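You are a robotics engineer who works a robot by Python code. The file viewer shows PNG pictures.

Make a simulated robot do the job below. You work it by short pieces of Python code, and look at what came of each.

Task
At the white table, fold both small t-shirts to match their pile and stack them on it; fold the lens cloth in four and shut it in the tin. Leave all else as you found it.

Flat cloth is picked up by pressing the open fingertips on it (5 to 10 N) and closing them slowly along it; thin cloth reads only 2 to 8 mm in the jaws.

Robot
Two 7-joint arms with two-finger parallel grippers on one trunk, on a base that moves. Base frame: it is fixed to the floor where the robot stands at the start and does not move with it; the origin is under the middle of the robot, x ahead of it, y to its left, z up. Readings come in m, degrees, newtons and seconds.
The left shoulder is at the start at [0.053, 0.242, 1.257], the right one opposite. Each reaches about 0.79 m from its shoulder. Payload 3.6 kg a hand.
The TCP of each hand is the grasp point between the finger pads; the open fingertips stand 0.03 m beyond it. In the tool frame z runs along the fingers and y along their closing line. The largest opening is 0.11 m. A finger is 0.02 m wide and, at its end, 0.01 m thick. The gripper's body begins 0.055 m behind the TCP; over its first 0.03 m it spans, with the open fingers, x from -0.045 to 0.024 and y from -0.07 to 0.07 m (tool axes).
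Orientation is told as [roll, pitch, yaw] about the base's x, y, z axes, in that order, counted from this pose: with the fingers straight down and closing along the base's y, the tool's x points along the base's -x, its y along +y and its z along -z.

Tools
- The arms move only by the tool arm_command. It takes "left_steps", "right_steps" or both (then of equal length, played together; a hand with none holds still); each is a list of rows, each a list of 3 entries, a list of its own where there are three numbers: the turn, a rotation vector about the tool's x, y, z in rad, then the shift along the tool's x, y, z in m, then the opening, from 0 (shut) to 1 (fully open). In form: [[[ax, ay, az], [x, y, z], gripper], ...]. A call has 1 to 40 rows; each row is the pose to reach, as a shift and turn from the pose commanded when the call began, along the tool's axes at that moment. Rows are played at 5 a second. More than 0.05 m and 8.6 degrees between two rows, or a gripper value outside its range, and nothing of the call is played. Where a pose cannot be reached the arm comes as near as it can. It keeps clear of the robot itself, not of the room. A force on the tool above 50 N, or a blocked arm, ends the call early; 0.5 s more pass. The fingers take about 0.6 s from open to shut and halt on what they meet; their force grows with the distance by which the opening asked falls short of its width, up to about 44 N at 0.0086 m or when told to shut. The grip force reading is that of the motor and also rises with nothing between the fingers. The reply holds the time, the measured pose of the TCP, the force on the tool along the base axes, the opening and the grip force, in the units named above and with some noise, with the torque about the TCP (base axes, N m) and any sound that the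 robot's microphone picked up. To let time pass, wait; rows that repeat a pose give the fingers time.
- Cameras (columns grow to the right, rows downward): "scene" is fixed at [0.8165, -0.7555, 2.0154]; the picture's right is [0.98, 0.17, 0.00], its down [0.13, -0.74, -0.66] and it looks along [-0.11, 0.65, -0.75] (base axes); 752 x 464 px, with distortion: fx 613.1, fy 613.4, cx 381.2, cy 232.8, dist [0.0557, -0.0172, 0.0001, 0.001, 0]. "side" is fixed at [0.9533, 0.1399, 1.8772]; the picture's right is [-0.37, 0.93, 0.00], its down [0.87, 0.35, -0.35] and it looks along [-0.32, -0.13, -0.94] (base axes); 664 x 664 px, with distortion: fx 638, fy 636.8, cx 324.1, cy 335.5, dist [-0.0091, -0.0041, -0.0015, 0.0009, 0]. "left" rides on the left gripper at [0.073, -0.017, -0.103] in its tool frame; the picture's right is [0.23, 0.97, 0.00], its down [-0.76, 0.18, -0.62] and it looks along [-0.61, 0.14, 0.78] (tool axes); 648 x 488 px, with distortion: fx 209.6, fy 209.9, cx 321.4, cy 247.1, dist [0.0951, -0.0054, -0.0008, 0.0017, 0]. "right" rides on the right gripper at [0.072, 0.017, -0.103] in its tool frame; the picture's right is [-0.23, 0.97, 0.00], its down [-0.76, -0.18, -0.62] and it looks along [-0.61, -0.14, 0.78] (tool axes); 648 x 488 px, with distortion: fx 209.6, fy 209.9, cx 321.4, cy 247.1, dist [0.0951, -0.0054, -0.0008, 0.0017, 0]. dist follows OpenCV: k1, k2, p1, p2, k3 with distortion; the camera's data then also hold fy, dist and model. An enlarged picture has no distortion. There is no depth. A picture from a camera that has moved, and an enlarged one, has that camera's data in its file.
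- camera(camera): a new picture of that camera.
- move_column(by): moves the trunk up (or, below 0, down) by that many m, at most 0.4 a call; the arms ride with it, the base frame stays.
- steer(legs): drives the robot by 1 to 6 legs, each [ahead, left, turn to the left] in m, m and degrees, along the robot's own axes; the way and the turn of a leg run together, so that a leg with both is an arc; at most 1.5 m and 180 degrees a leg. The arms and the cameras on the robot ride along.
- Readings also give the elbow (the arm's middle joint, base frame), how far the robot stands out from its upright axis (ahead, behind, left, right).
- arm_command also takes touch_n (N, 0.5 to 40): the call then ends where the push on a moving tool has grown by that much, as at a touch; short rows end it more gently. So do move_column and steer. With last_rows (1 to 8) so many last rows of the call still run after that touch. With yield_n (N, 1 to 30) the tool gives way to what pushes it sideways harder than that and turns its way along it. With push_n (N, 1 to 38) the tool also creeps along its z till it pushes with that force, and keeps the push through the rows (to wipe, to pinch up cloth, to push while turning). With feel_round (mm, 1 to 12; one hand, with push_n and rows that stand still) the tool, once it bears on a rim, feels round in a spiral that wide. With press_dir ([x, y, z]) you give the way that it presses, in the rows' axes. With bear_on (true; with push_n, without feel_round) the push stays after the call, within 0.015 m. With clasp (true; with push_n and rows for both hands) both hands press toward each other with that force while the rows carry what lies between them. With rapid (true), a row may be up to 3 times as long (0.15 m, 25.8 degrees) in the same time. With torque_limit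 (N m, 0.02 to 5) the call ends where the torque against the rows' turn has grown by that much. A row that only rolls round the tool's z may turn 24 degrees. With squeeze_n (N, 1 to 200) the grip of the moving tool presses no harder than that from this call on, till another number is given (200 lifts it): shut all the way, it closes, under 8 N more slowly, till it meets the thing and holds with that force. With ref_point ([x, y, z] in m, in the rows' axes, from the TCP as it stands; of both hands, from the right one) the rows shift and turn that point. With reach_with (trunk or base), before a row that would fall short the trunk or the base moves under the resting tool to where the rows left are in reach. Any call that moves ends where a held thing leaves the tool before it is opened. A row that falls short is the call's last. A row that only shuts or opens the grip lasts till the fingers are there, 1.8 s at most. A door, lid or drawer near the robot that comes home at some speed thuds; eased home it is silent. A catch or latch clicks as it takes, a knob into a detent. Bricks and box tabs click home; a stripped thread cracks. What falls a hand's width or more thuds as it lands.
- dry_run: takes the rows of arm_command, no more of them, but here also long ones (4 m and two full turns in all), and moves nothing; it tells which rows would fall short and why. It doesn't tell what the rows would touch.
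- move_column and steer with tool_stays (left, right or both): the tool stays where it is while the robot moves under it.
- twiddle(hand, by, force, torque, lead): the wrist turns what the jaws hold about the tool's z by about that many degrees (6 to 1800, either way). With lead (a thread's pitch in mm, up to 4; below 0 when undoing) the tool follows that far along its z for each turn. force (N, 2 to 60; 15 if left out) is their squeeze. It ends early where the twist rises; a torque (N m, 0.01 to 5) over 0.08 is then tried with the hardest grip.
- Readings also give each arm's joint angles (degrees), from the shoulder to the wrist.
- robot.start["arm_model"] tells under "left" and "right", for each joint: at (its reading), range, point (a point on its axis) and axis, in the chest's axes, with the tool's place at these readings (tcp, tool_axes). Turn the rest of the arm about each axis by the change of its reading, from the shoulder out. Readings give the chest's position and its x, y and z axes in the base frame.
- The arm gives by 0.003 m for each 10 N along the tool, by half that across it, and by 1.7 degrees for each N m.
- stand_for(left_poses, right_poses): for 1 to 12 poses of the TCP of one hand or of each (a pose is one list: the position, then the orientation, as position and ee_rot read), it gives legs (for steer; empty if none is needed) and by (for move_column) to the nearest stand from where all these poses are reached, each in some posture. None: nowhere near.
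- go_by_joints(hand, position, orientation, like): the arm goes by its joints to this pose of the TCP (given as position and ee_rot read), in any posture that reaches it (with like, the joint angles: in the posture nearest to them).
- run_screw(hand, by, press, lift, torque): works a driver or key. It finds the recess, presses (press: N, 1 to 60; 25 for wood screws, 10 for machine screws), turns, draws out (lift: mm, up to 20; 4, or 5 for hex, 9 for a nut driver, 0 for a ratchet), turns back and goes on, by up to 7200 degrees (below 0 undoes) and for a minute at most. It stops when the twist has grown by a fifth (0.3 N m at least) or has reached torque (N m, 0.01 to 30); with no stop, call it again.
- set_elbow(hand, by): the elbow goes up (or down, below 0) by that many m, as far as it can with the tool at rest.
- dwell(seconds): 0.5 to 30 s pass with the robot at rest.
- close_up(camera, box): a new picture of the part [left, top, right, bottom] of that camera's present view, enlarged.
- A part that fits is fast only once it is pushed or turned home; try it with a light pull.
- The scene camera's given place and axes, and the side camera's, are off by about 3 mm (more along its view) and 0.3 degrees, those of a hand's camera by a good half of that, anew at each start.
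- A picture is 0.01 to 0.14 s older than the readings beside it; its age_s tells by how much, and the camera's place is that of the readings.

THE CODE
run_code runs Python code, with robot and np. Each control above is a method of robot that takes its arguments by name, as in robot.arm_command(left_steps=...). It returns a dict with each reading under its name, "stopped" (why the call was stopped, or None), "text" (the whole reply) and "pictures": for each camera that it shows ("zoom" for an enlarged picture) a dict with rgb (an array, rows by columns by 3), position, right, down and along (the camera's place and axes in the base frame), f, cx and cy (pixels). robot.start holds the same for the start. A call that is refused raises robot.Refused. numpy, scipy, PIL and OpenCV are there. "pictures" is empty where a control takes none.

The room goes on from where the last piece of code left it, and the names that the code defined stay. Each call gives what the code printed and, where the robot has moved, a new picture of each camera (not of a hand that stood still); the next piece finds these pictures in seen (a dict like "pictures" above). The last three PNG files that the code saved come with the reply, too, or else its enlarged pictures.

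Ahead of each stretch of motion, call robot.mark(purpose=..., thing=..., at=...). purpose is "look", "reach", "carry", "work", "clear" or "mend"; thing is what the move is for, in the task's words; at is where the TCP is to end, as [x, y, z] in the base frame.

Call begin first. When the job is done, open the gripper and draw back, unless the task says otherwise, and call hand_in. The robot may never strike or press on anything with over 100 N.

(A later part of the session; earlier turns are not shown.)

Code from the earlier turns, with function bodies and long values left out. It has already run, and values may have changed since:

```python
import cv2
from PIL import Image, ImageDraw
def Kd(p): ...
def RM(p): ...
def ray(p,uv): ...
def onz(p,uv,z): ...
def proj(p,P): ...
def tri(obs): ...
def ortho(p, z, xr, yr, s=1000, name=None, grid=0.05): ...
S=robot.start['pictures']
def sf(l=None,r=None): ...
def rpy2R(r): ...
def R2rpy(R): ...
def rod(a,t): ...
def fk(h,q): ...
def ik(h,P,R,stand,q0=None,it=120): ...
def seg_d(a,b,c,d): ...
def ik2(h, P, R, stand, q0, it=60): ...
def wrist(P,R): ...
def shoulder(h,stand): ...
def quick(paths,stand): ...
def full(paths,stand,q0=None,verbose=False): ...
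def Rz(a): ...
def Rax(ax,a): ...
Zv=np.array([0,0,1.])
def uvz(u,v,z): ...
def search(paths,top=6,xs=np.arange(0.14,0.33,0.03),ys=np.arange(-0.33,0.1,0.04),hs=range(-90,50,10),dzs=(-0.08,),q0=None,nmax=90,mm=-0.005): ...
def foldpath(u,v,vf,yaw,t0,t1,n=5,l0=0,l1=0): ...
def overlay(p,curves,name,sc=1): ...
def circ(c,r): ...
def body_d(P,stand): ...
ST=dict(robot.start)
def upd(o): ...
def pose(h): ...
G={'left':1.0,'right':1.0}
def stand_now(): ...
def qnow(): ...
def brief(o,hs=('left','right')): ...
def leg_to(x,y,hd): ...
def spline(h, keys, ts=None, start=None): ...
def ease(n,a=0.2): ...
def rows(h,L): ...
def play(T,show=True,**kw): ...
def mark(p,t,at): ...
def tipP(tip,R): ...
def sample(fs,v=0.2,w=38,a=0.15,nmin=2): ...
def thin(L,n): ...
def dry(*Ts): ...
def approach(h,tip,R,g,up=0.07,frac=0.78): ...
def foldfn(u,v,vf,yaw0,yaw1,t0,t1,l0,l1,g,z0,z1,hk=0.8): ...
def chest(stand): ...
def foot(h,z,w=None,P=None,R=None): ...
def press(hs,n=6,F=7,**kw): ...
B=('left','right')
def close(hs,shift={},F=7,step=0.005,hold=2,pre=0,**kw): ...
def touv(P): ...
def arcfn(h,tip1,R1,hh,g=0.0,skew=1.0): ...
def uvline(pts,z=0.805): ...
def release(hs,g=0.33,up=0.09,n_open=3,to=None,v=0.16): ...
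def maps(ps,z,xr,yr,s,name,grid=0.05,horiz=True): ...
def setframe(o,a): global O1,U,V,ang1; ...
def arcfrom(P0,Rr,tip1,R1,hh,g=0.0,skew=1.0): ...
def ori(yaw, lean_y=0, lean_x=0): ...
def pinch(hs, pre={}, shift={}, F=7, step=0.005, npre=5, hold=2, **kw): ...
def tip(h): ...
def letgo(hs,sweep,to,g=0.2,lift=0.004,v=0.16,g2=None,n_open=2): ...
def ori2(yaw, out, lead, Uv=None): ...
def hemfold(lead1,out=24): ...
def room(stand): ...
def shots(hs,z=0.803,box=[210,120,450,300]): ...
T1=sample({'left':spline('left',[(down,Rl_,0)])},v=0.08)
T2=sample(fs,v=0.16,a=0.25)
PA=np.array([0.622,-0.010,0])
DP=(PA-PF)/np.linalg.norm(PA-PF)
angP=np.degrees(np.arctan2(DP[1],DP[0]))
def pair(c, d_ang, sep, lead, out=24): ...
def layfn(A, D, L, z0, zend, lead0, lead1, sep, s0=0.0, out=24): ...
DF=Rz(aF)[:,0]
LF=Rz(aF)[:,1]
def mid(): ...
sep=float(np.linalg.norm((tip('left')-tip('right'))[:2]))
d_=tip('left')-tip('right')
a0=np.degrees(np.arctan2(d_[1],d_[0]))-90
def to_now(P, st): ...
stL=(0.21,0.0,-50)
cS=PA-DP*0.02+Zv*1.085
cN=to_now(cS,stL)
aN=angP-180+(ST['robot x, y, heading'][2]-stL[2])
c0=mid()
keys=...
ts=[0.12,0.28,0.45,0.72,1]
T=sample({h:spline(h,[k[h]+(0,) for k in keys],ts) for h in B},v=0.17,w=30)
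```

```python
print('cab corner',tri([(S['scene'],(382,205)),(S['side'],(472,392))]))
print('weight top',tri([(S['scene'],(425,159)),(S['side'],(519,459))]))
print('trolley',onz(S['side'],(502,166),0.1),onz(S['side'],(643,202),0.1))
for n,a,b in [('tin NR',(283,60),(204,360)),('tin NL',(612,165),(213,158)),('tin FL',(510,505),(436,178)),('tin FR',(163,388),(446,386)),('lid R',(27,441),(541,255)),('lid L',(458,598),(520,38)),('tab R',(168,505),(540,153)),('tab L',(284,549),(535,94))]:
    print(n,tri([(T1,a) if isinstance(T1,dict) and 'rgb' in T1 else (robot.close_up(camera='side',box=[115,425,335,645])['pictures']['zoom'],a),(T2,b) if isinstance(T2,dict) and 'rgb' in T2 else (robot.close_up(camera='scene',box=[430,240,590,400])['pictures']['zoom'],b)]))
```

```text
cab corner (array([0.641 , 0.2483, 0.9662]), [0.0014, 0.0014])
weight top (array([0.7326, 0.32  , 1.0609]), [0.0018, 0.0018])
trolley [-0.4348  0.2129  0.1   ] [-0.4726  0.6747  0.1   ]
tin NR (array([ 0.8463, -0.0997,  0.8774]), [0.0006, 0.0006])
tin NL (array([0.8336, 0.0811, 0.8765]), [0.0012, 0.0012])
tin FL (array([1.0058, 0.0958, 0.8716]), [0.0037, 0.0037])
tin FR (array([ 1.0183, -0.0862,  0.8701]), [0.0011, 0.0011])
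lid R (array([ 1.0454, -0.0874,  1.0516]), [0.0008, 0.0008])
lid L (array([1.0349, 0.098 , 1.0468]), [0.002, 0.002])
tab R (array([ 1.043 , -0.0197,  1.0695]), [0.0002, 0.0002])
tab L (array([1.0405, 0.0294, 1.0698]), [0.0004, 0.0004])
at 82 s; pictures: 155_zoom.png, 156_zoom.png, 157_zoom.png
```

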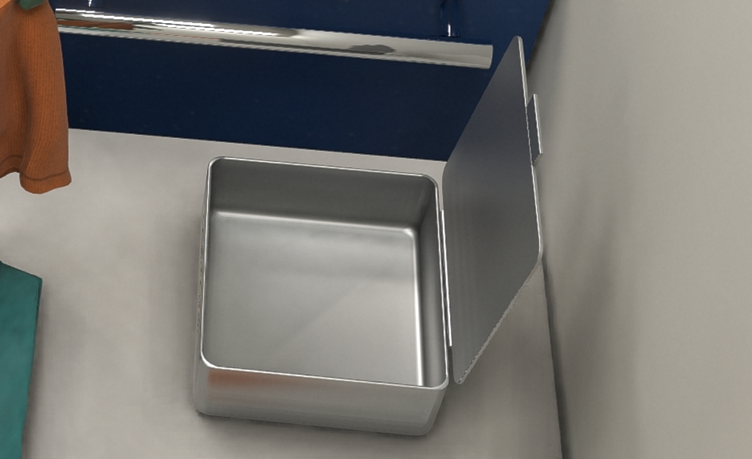

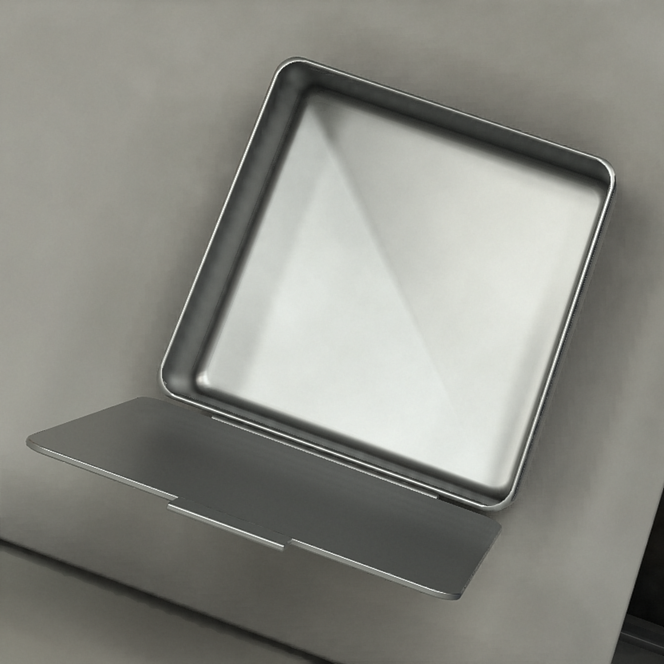

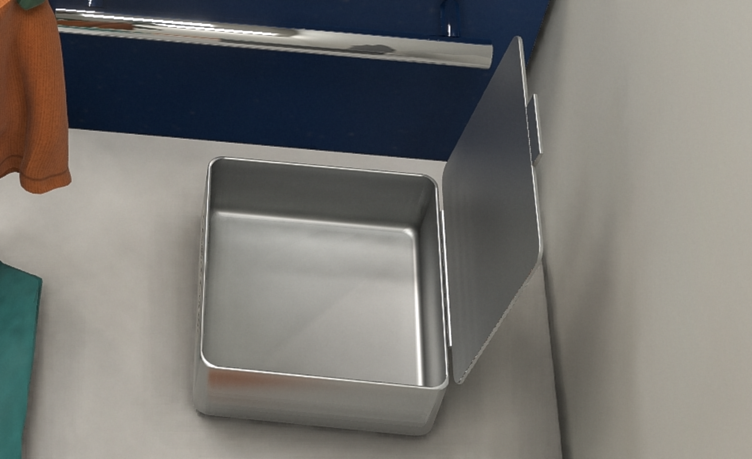

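```python
mark('carry','folded orange t-shirt',cS)
o=upd(robot.steer(legs=[leg_to(*stL)]));brief(o);print(mid())
a=robot.close_up(camera='scene',box=[240,170,460,400]);b=robot.close_up(camera='side',box=[140,170,440,470])
```

```text
t 84.7 stopped None base [0.1988, -0.0054, -49.7] chest [0.2304, -0.041, 1.209]
  left [0.6954, -0.031, 1.111] [13.0, 19.5, 10.9] F [-0.5, -0.3, 0.1] w 0.0065 gf 10.1 q [116.1, 76.8, -96.5, 112.7, -114.1, 140.5, -134.3]
  right [0.5435, -0.0471, 1.109] [-12.9, 19.6, -178.3] F [0.7, 0.0, 0.6] w 0.0076 gf 15.2 q [95.4, -21.7, -74.8, 95.3, -134.7, 103.7, 29.2]
[ 0.6188 -0.0332  1.0824]
at 85 s; pictures: scene, right, left, side, 159_zoom.png, 160_zoom.png
```

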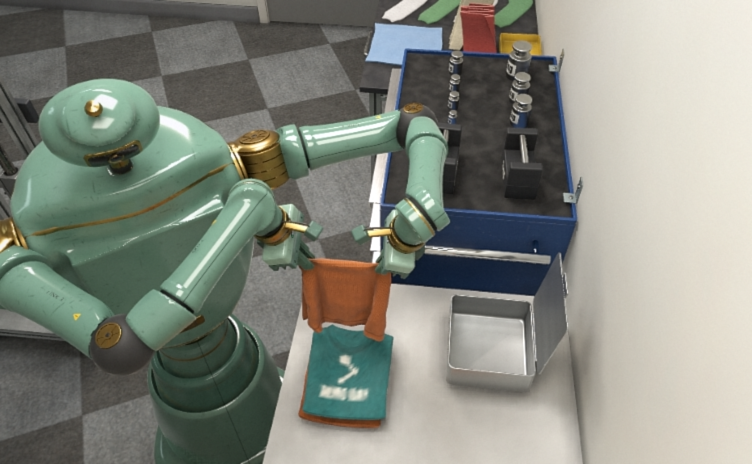

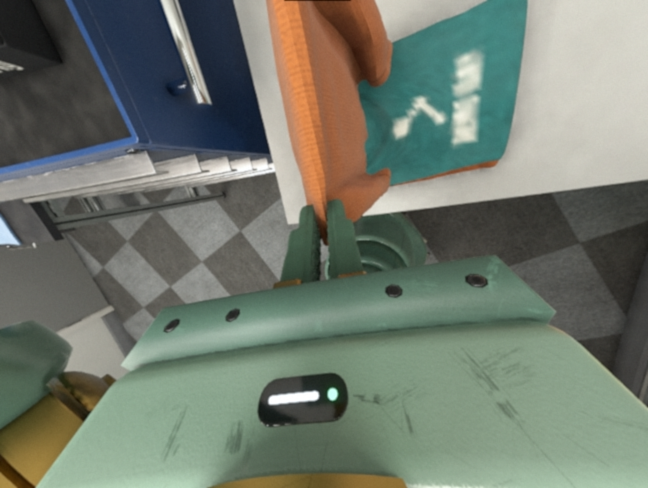

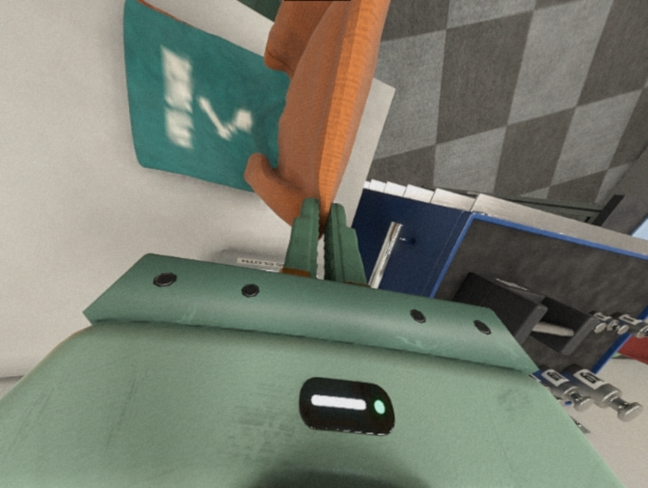

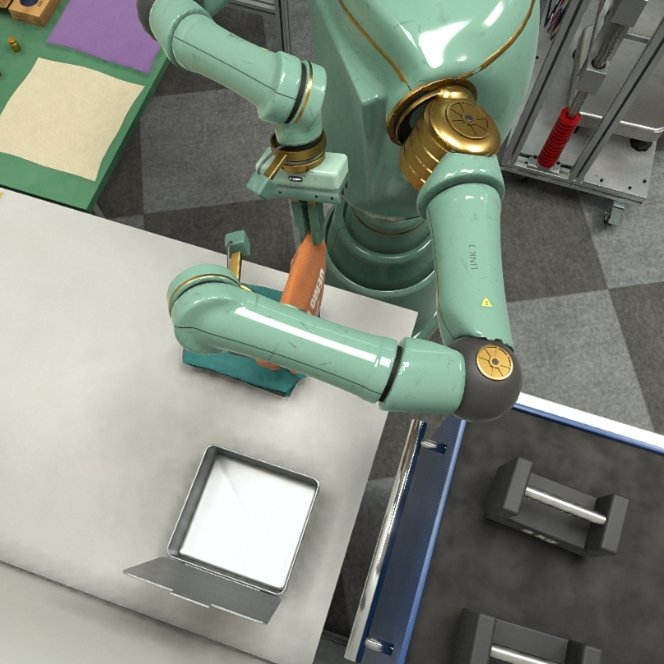

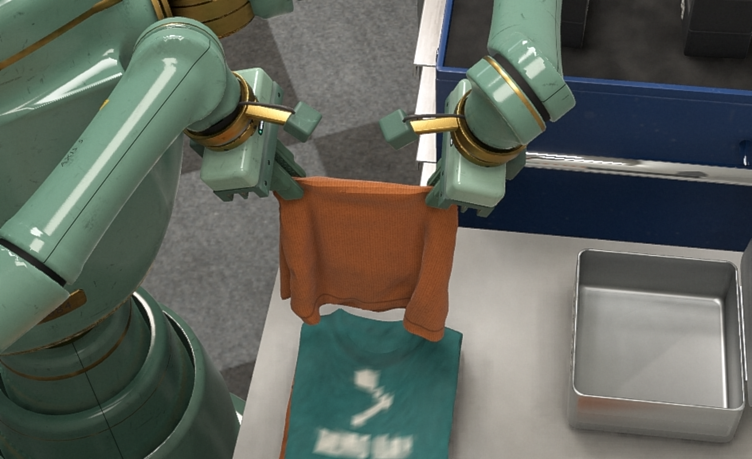

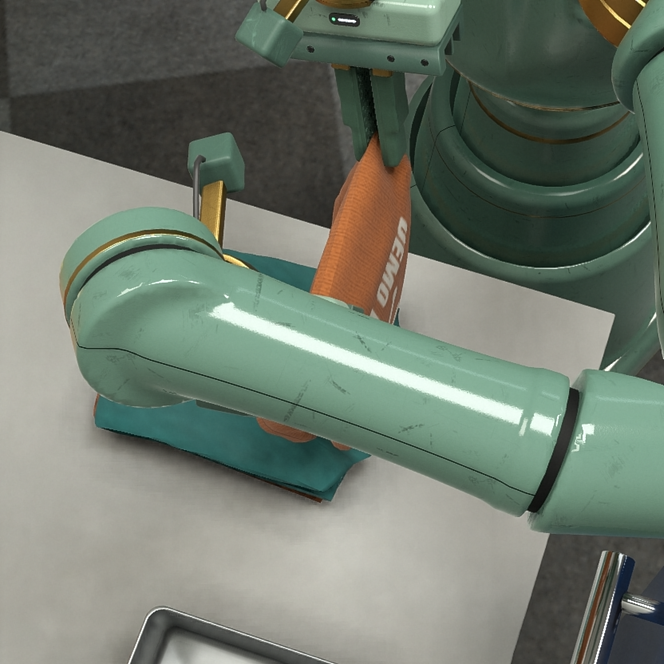

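```python
A_=a['pictures']['zoom']
def onplane(p,uv,P0,n):
    o_,v=ray(p,uv);return o_+v*((np.array(P0)-o_)@n)/(v@n)
m=mid()
for uv,off in(((365,306),0),((312,322),-0.03),((425,338),-0.03),((283,298),0.0),((365,180),0)): print(uv,onplane(A_,uv,m+off*DP,DP))
Lh=0.198
Aland=PA+0.0*DP
f=layfn(Aland,-DP,Lh+0.004,0.838,0.864,13,36,sep,0.12,19)
print([ (f(s)['left'][0]+f(s)['right'][0])/2 for s in (0,0.25,0.5,0.75,1)])
ss=np.linspace(0,1,7);ts=0.14+0.86*ss
T=sample({h:spline(h,[f(s)[h]+(0,) for s in ss],ts) for h in B},v=0.12,w=30)
print(len(T['left']));d=dry(T)
```

```text
(365, 306) [ 0.6082 -0.0343  0.8739]
(312, 322) [ 0.5578 -0.0698  0.8828]
(425, 338) [ 0.6793 -0.0569  0.864 ]
(283, 298) [ 0.5185 -0.0438  0.8804]
(365, 180) [ 0.618  -0.0333  1.0945]
[array([ 0.6261, -0.0486,  1.0589]), array([ 0.6324, -0.1077,  1.0314]), array([ 0.6379, -0.1596,  0.9912]), array([ 0.6422, -0.2003,  0.9416]), array([ 0.645 , -0.2275,  0.8869])]
15
dry [15] : every row is in reach
at 86 s; pictures: scene, side
```

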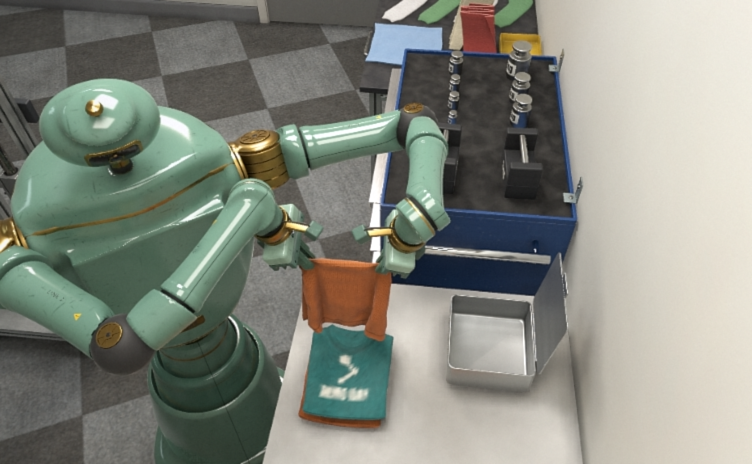

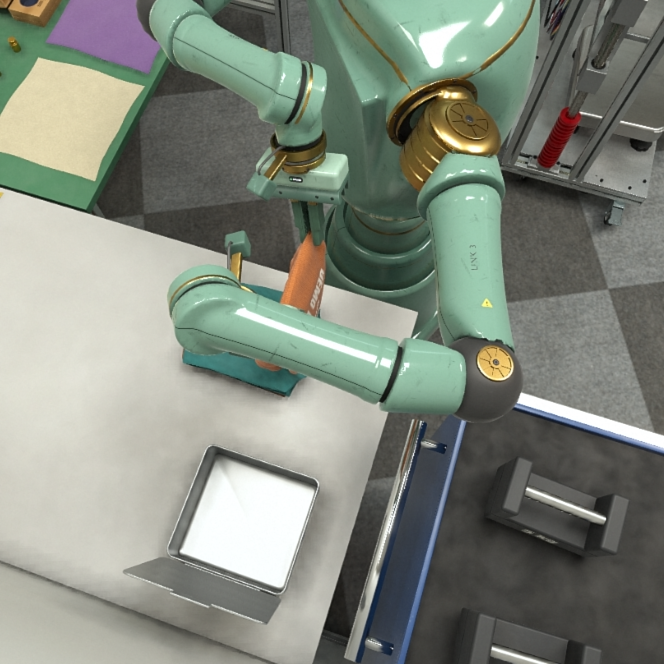

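```python
def layfn(A,D,L,z0,zend,lead0,lead1,sep,s0=0.0,out=24,wc=0.3):
    ang=np.degrees(np.arctan2(D[1],D[0]))
    def f(s):
        t=s0+(1-s0)*s;ph=np.pi/2*t
        c=A+D*L*(wc*np.sin(ph)+(1-wc)*t)+Zv*(z0+(zend-z0)*t+L*(wc*np.cos(ph)+(1-wc)*(1-t)))
        return pair(c,ang,sep,lead0+(lead1-lead0)*s,out)
    return f
Aland=PA+0.010*DP+np.array([0.004,0,0])
f=layfn(Aland,-DP,0.212,0.842,0.866,13,38,sep,0.02,19)
k0=pair(Aland+0.002*DP+Zv*1.068,angP-180,sep,13,19)
ss=np.linspace(0,1,7);ts=np.r_[0.12,0.2+0.8*ss]
T=sample({h:spline(h,[k0[h]+(0,)]+[f(s)[h]+(0,) for s in ss],ts) for h in B},v=0.11,w=30)
print(len(T['left']));d=dry(T)
if 'every row' in d['text']:
    mark('carry','folded orange t-shirt onto the pile',T['left'][-1][0]);o=play(T);print(mid())
    a=robot.close_up(camera='scene',box=[270,290,440,460]);b=robot.close_up(camera='side',box=[150,240,360,450])
```

```text
18
dry [18] : right hand would fall short: row 3 (row 3: joint 2 at its end (1 is at the shoulder); short by 0.008 m and 0.0 degrees; another posture of the arm reaches the last pose; with reach_with the robot looks for a place from which the rows are in reach)
at 86 s; pictures: scene, side
```

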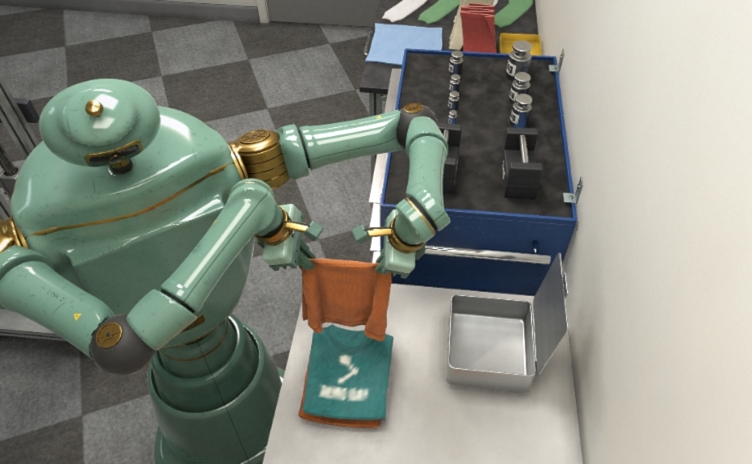

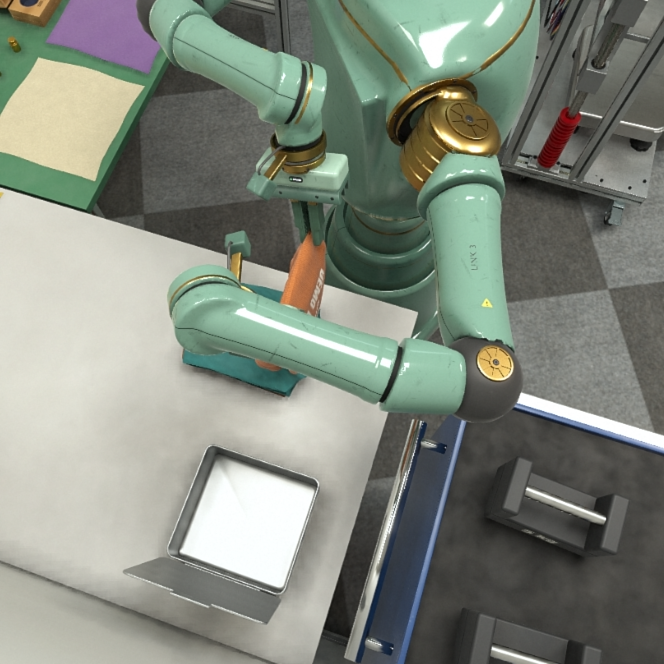

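```python
f=layfn(Aland,-DP,0.212,0.842,0.866,20,38,sep,0.02,19)
k0=pair(Aland+0.002*DP+Zv*1.068,angP-180,sep,20,19)
T=sample({h:spline(h,[k0[h]+(0,)]+[f(s)[h]+(0,) for s in ss],ts) for h in B},v=0.11,w=30)
print(len(T['left']));d=dry(T)
if 'every row' in d['text']:
    mark('carry','folded orange t-shirt onto the pile',T['left'][-1][0]);o=play(T);print(mid())
    a=robot.close_up(camera='scene',box=[270,290,440,460]);b=robot.close_up(camera='side',box=[150,240,360,450])
```

```text
18
dry [18] : every row is in reach
t 89.5 stopped None base [0.1989, -0.0056, -49.7] chest [0.2307, -0.0411, 1.2091]
  left [0.7257, -0.2199, 0.8879] [39.6, 15.0, 18.3] F [-0.2, -0.2, 0.9] w 0.0065 gf 9.5 q [86.8, 16.0, -114.7, 34.4, -115.4, 136.7, -152.7]
  right [0.5731, -0.2359, 0.8881] [-39.3, 14.7, 174.0] F [0.1, 0.2, 0.9] w 0.0074 gf 14.1 q [65.7, 3.5, -77.5, 73.5, -110.3, 76.2, -11.8]
  > left joints allow a turn about the tool's z of: [20.0, -340.0]
  > right joints allow a turn about the tool's z of: [210.0, -160.0]
[ 0.6475 -0.2106  0.8656]
at 90 s; pictures: scene, right, left, side, 168_zoom.png, 169_zoom.png
```

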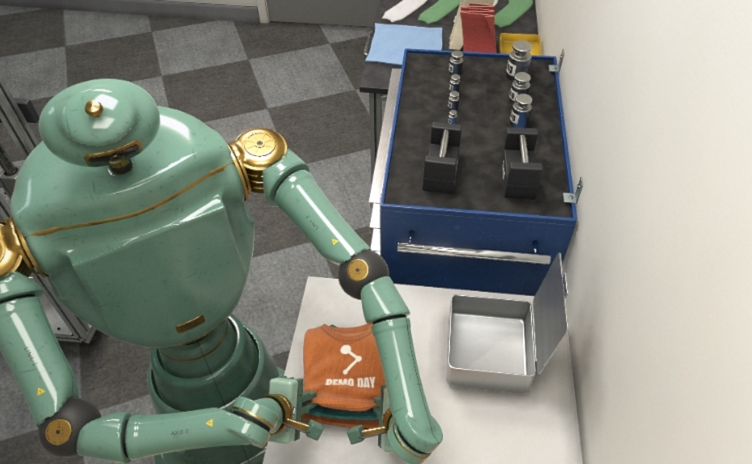

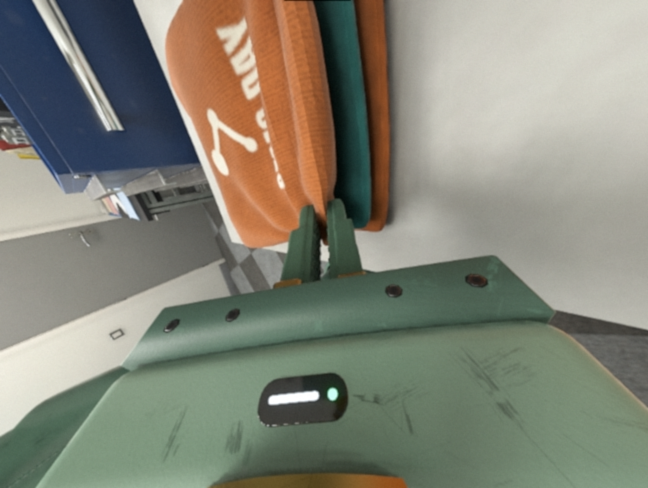

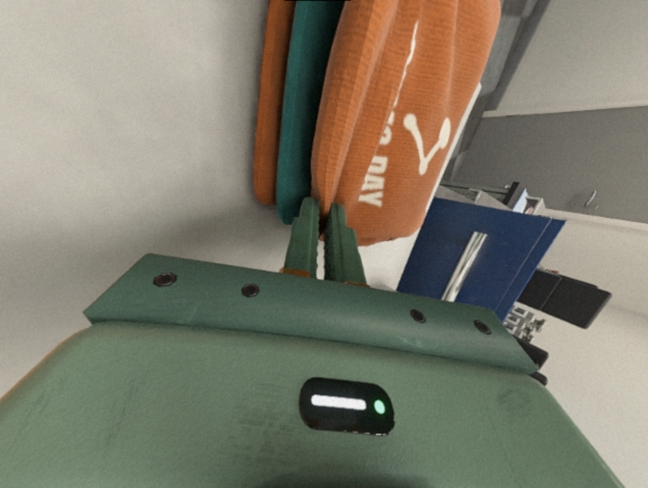

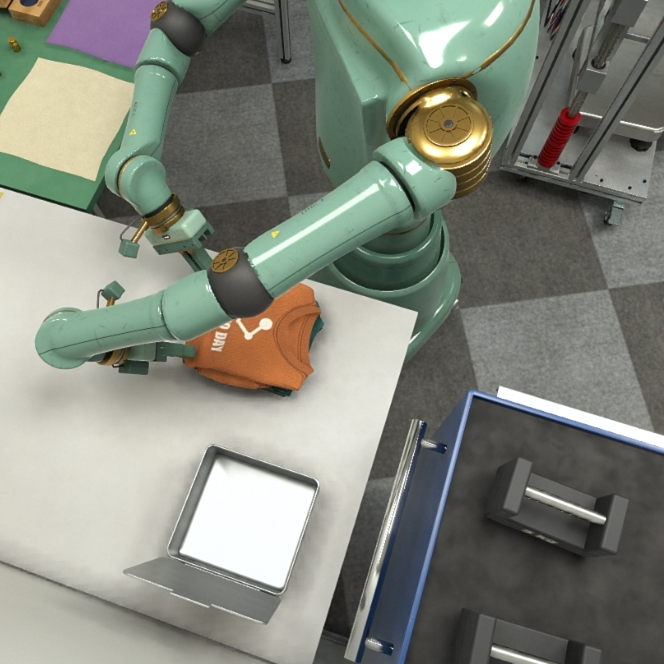

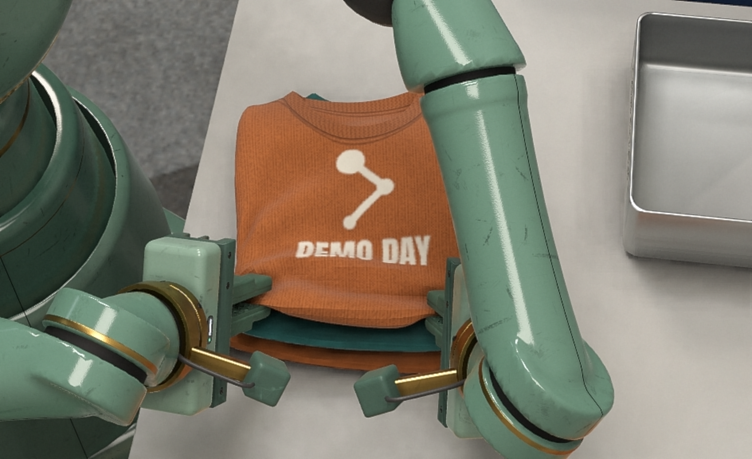

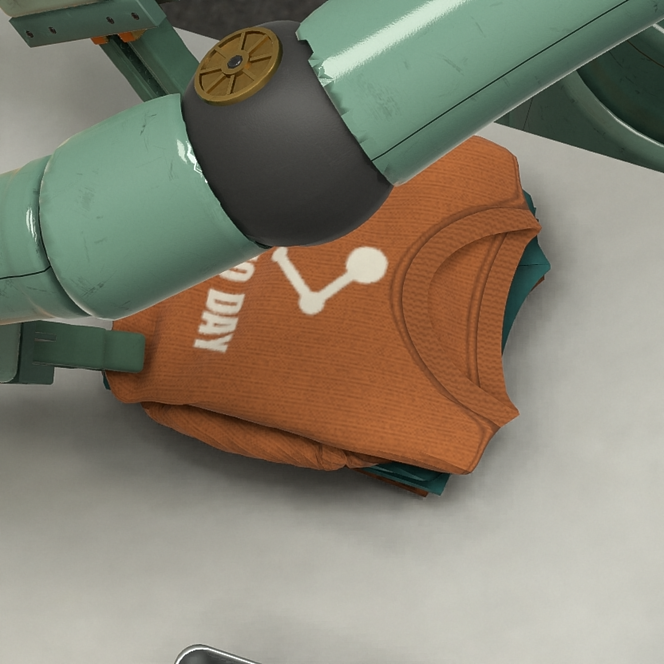

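```python
T={};fs={};g=0.26
end=pair(np.array([0.64,-0.27,0.97]),angP-180,0.2,15,15)
for h in B:
    P,R=pose(h);T[h]=[(P,R,0.16),(P+0.001*Zv,R,g),(P+0.001*Zv,R,g)];G[h]=g
    fs[h]=spline(h,[(P-0.022*DP+0.008*Zv,R,g),(P-0.035*DP+0.04*Zv,R,g),end[h]+(0.4,)],[0.25,0.5,1],start=(P+0.001*Zv,R));G[h]=0
T2=sample(fs,v=0.14,a=0.25);T={h:T[h]+T2[h] for h in B}
d=dry(T)
if 'every row' in d['text']:
    mark('clear','orange t-shirt',T['left'][-1][0]);o=play(T)
    a=robot.close_up(camera='scene',box=[270,290,440,460]);b=robot.close_up(camera='side',box=[150,240,360,450])
```

```text
dry [10] : left hand would fall short: row 5, 6 (row 5: joint 7 at its end (1 is at the shoulder); short by 0.009 m and 0.0 degrees; another posture of the arm reaches the last pose; with reach_with the robot looks for a place from which the rows are in reach)
at 90 s; pictures: scene, side
```

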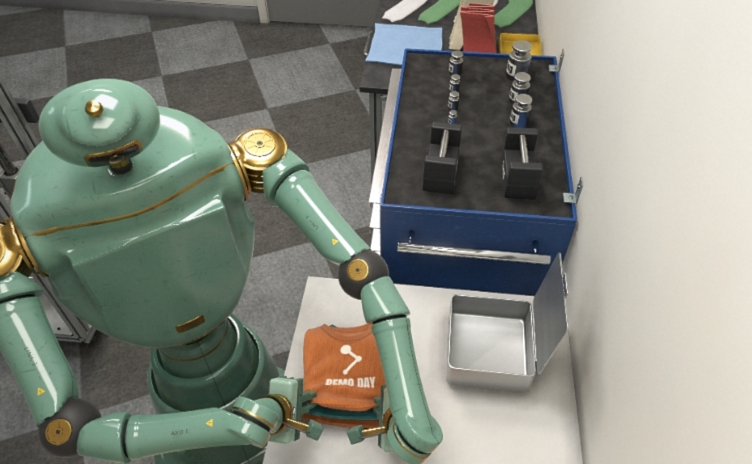

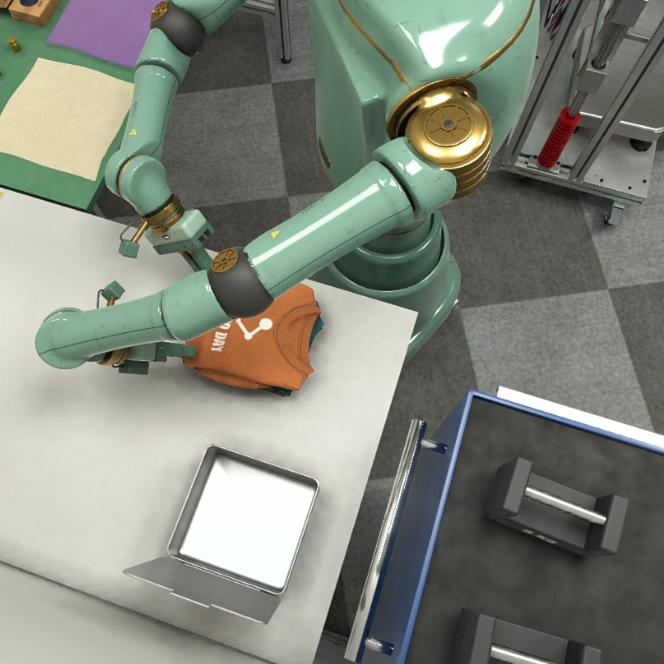

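```python
def rob(fw,lf,z,st=None):
    x,y,hd=(st or ST['robot x, y, heading'])[:3];return np.array([x,y,z])+Rz(hd)@[fw,lf,0]
hd=ST['robot x, y, heading'][2]
T={};fs={};g=0.26;m=mid()
k1=pair(m-0.02*DP+0.010*Zv,angP-180,sep+0.004,31,19);k2=pair(m-0.032*DP+0.05*Zv,angP-180,sep+0.02,22,18)
end={'left':(rob(0.45,0.17,1.04),ori(hd+30,0)),'right':(rob(0.44,-0.2,1.04),ori(hd-40,8))}
for h in B:
    P,R=pose(h);T[h]=[(P,R,0.16),(P+0.001*Zv,R,g),(P+0.001*Zv,R,g)];G[h]=g
    fs[h]=spline(h,[k1[h]+(g,),k2[h]+(g,),end[h]+(0.4,)],[0.15,0.35,1],start=(P+0.001*Zv,R));G[h]=0
T2=sample(fs,v=0.18,a=0.25,w=40);T={h:T[h]+T2[h] for h in B}
d=dry(T)
if 'every row' in d['text']:
    mark('clear','orange t-shirt',T['left'][-1][0]);o=play(T)
    a=robot.close_up(camera='scene',box=[270,290,440,460]);b=robot.close_up(camera='side',box=[150,240,360,450])
```

```text
dry [21] : every row is in reach
t 95.0 stopped None base [0.1989, -0.0057, -49.7] chest [0.2307, -0.0411, 1.2087]
  left [0.6183, -0.2389, 1.0401] [0.1, -0.1, -20.0] F [-0.1, -0.1, 0.2] w 0.0432 gf 0.1 q [100.8, 41.4, -89.8, 110.7, -123.2, 111.7, -117.4]
  right [0.3308, -0.4721, 1.0389] [0.2, -7.8, -89.6] F [-0.2, 0.2, 0.4] w 0.0425 gf 0.1 q [115.8, 45.3, -108.0, 118.3, -118.7, 99.1, -99.2]
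  > left joints allow a turn about the tool's z of: [60.0, -310.0]
  > right joints allow a turn about the tool's z of: [300.0, -80.0]
at 95 s; pictures: scene, right, left, side, 175_zoom.png, 176_zoom.png
```

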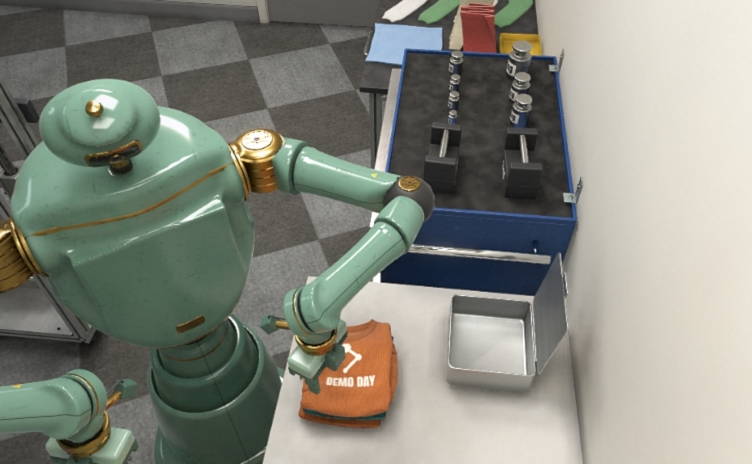

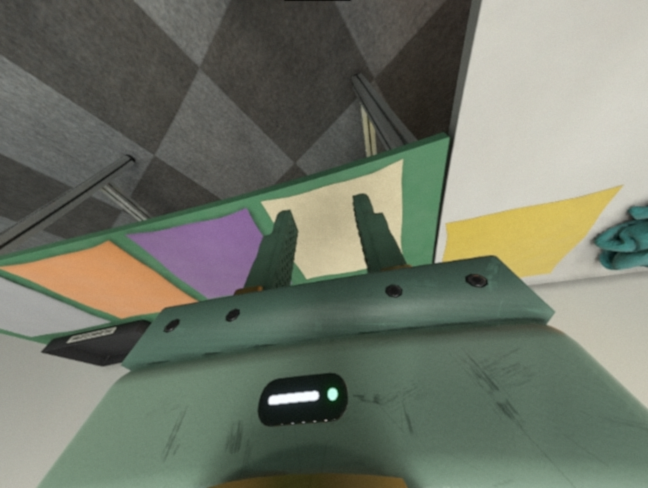

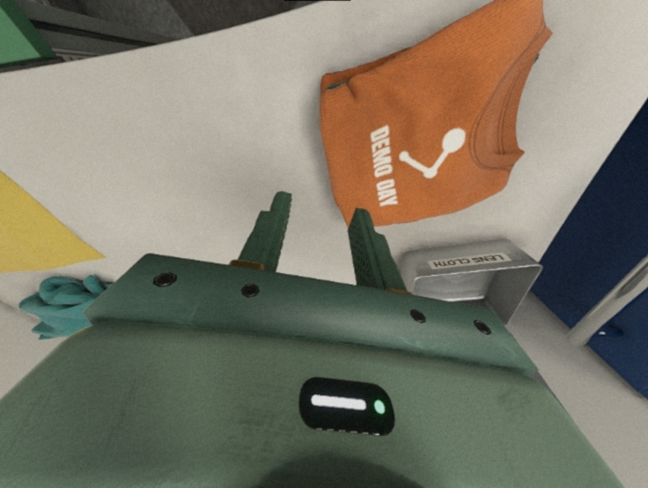

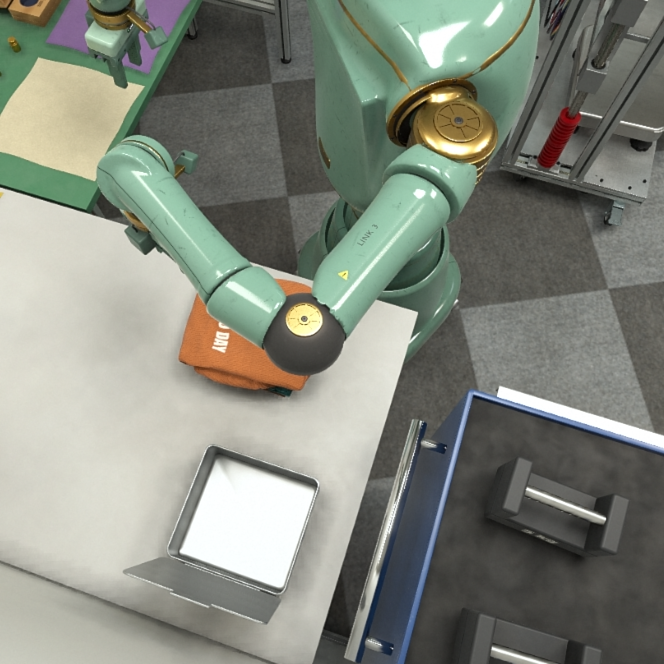

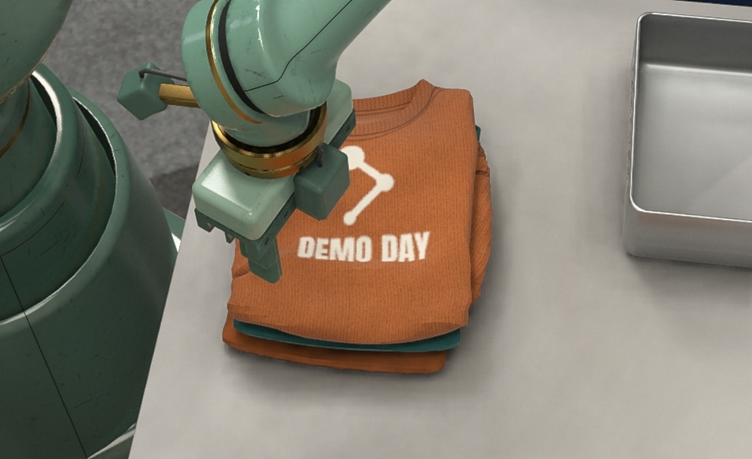

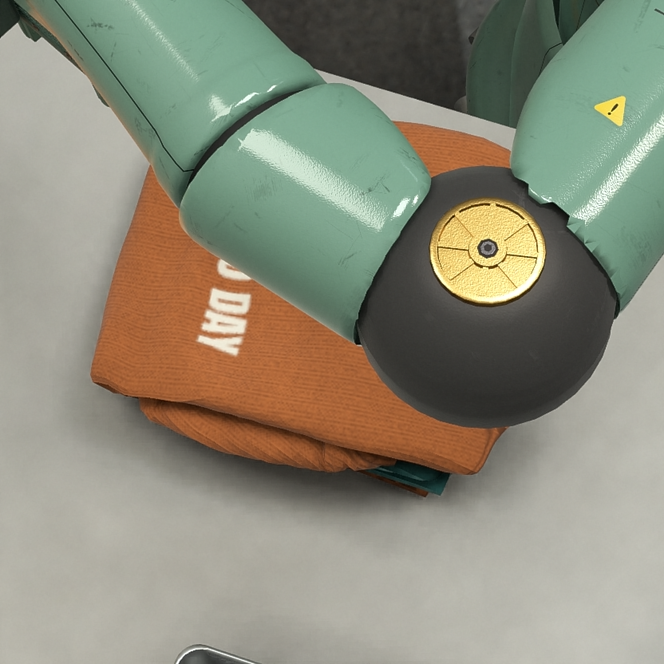

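```python
mark('reach','teal t-shirt',[0.88,-0.79,1.0])
o=upd(robot.steer(legs=[leg_to(0.316,-0.26,0)]));brief(o)
for tgt in ([0.93,-0.80,1.02],[0.91,-0.78,1.02],[0.89,-0.77,1.02]):
    R=ori(-32,14)
    T=sample({'right':spline('right',[(np.array(tgt),R,0.45)])},v=0.2)
    d=dry(T)
    if 'every row' in d['text']:break
if 'every row' in d['text']:
    o=play(T)
```

```text
t 98.4 stopped None base [0.3196, -0.2562, 1.0] chest [0.3666, -0.256, 1.2087]
  left [0.765, -0.0812, 1.04] [0.1, 0.0, 30.6] F [0.3, -0.2, 0.2] w 0.0432 gf 0.2 q [100.8, 41.4, -89.8, 110.7, -123.2, 111.7, -117.4]
  right [0.7634, -0.4522, 1.0388] [0.2, -7.8, -39.0] F [-0.2, -0.2, 0.1] w 0.0425 gf 0.0 q [115.9, 45.4, -108.1, 118.3, -118.7, 99.1, -99.3]
dry [11] : right hand would fall short: row 11 (row 11: joint 7 at its end (1 is at the shoulder); short by 0.005 m and 0.0 degrees; another posture of the arm reaches the last pose; with reach_with the robot looks for a place from which the rows are in reach)
dry [11] : every row is in reach
t 101.7 stopped None base [0.3195, -0.2561, 1.0] chest [0.3661, -0.256, 1.2087]
  right [0.9107, -0.7793, 1.0201] [0.1, -13.9, -32.2] F [-0.2, 0.1, 0.2] w 0.0484 gf 0.2 q [110.2, 56.9, -113.6, 61.0, -110.2, 84.1, -167.4]
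  > right joints allow a turn about the tool's z of: [350.0, 0.0]
at 102 s; pictures: scene, right, left, side
```

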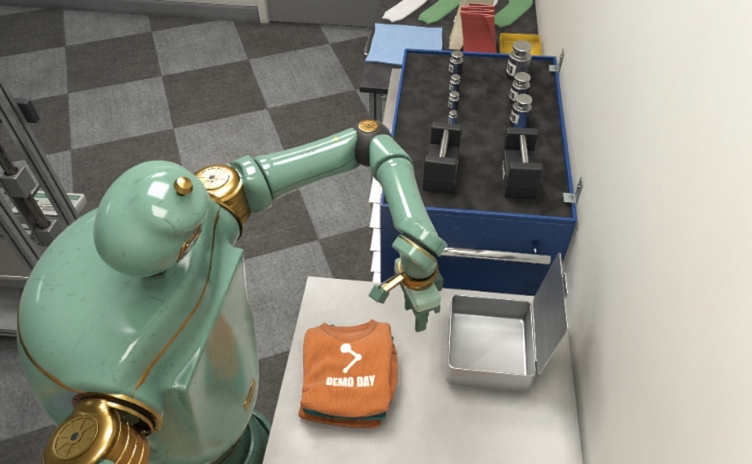

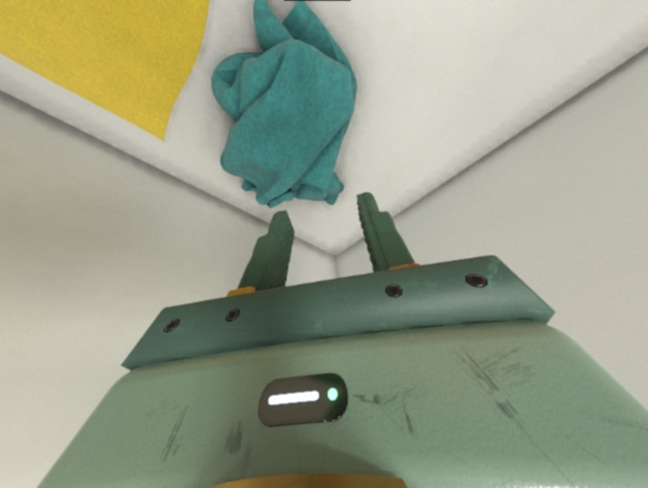

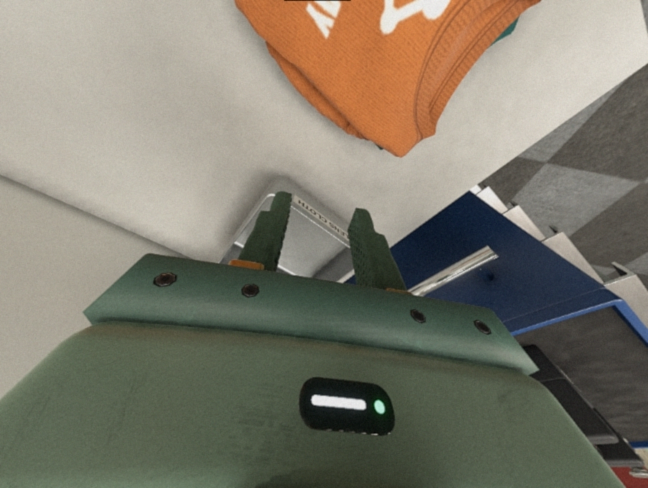

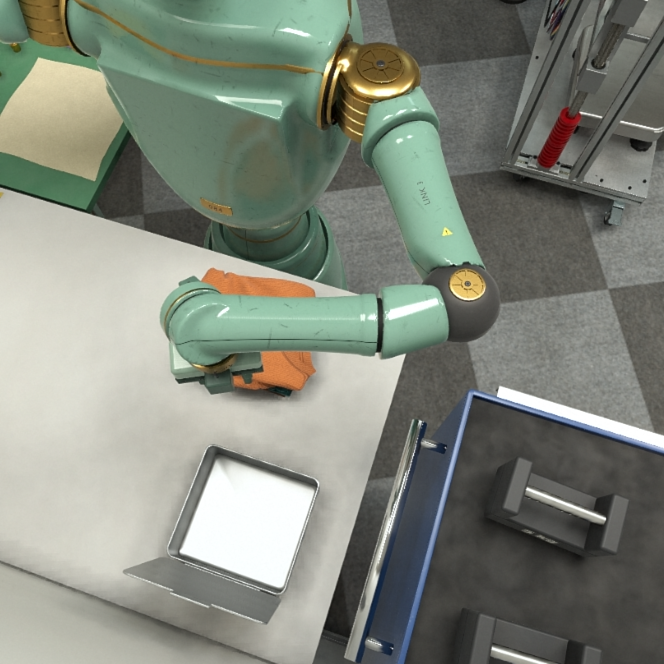

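```python
def enh(rgb,gam=0.6):
    x=rgb.astype(float)/255;l=cv2.cvtColor(rgb,cv2.COLOR_RGB2LAB);l[...,0]=cv2.createCLAHE(3.0,(4,4)).apply(l[...,0]);return cv2.cvtColor(l,cv2.COLOR_LAB2RGB)
def zoom(cam,box,name=None,sc=1.5,e=True):
    p=robot.close_up(camera=cam,box=box)['pictures']['zoom']
    if name:
        im=enh(p['rgb']) if e else p['rgb'];Image.fromarray(im).resize((int(im.shape[1]*sc),int(im.shape[0]*sc)),Image.LANCZOS).save(name)
    return p
H0=seen['right']
H1=zoom('right',[195,0,375,125],'a.png',2);H2=zoom('right',[195,100,375,225],'b.png',2)
maps([H0],0.83,(0.78,1.15),(-1.03,-0.66),2400,'m.png')
```

```text
at 102 s; pictures: a.png, b.png, m.png
```

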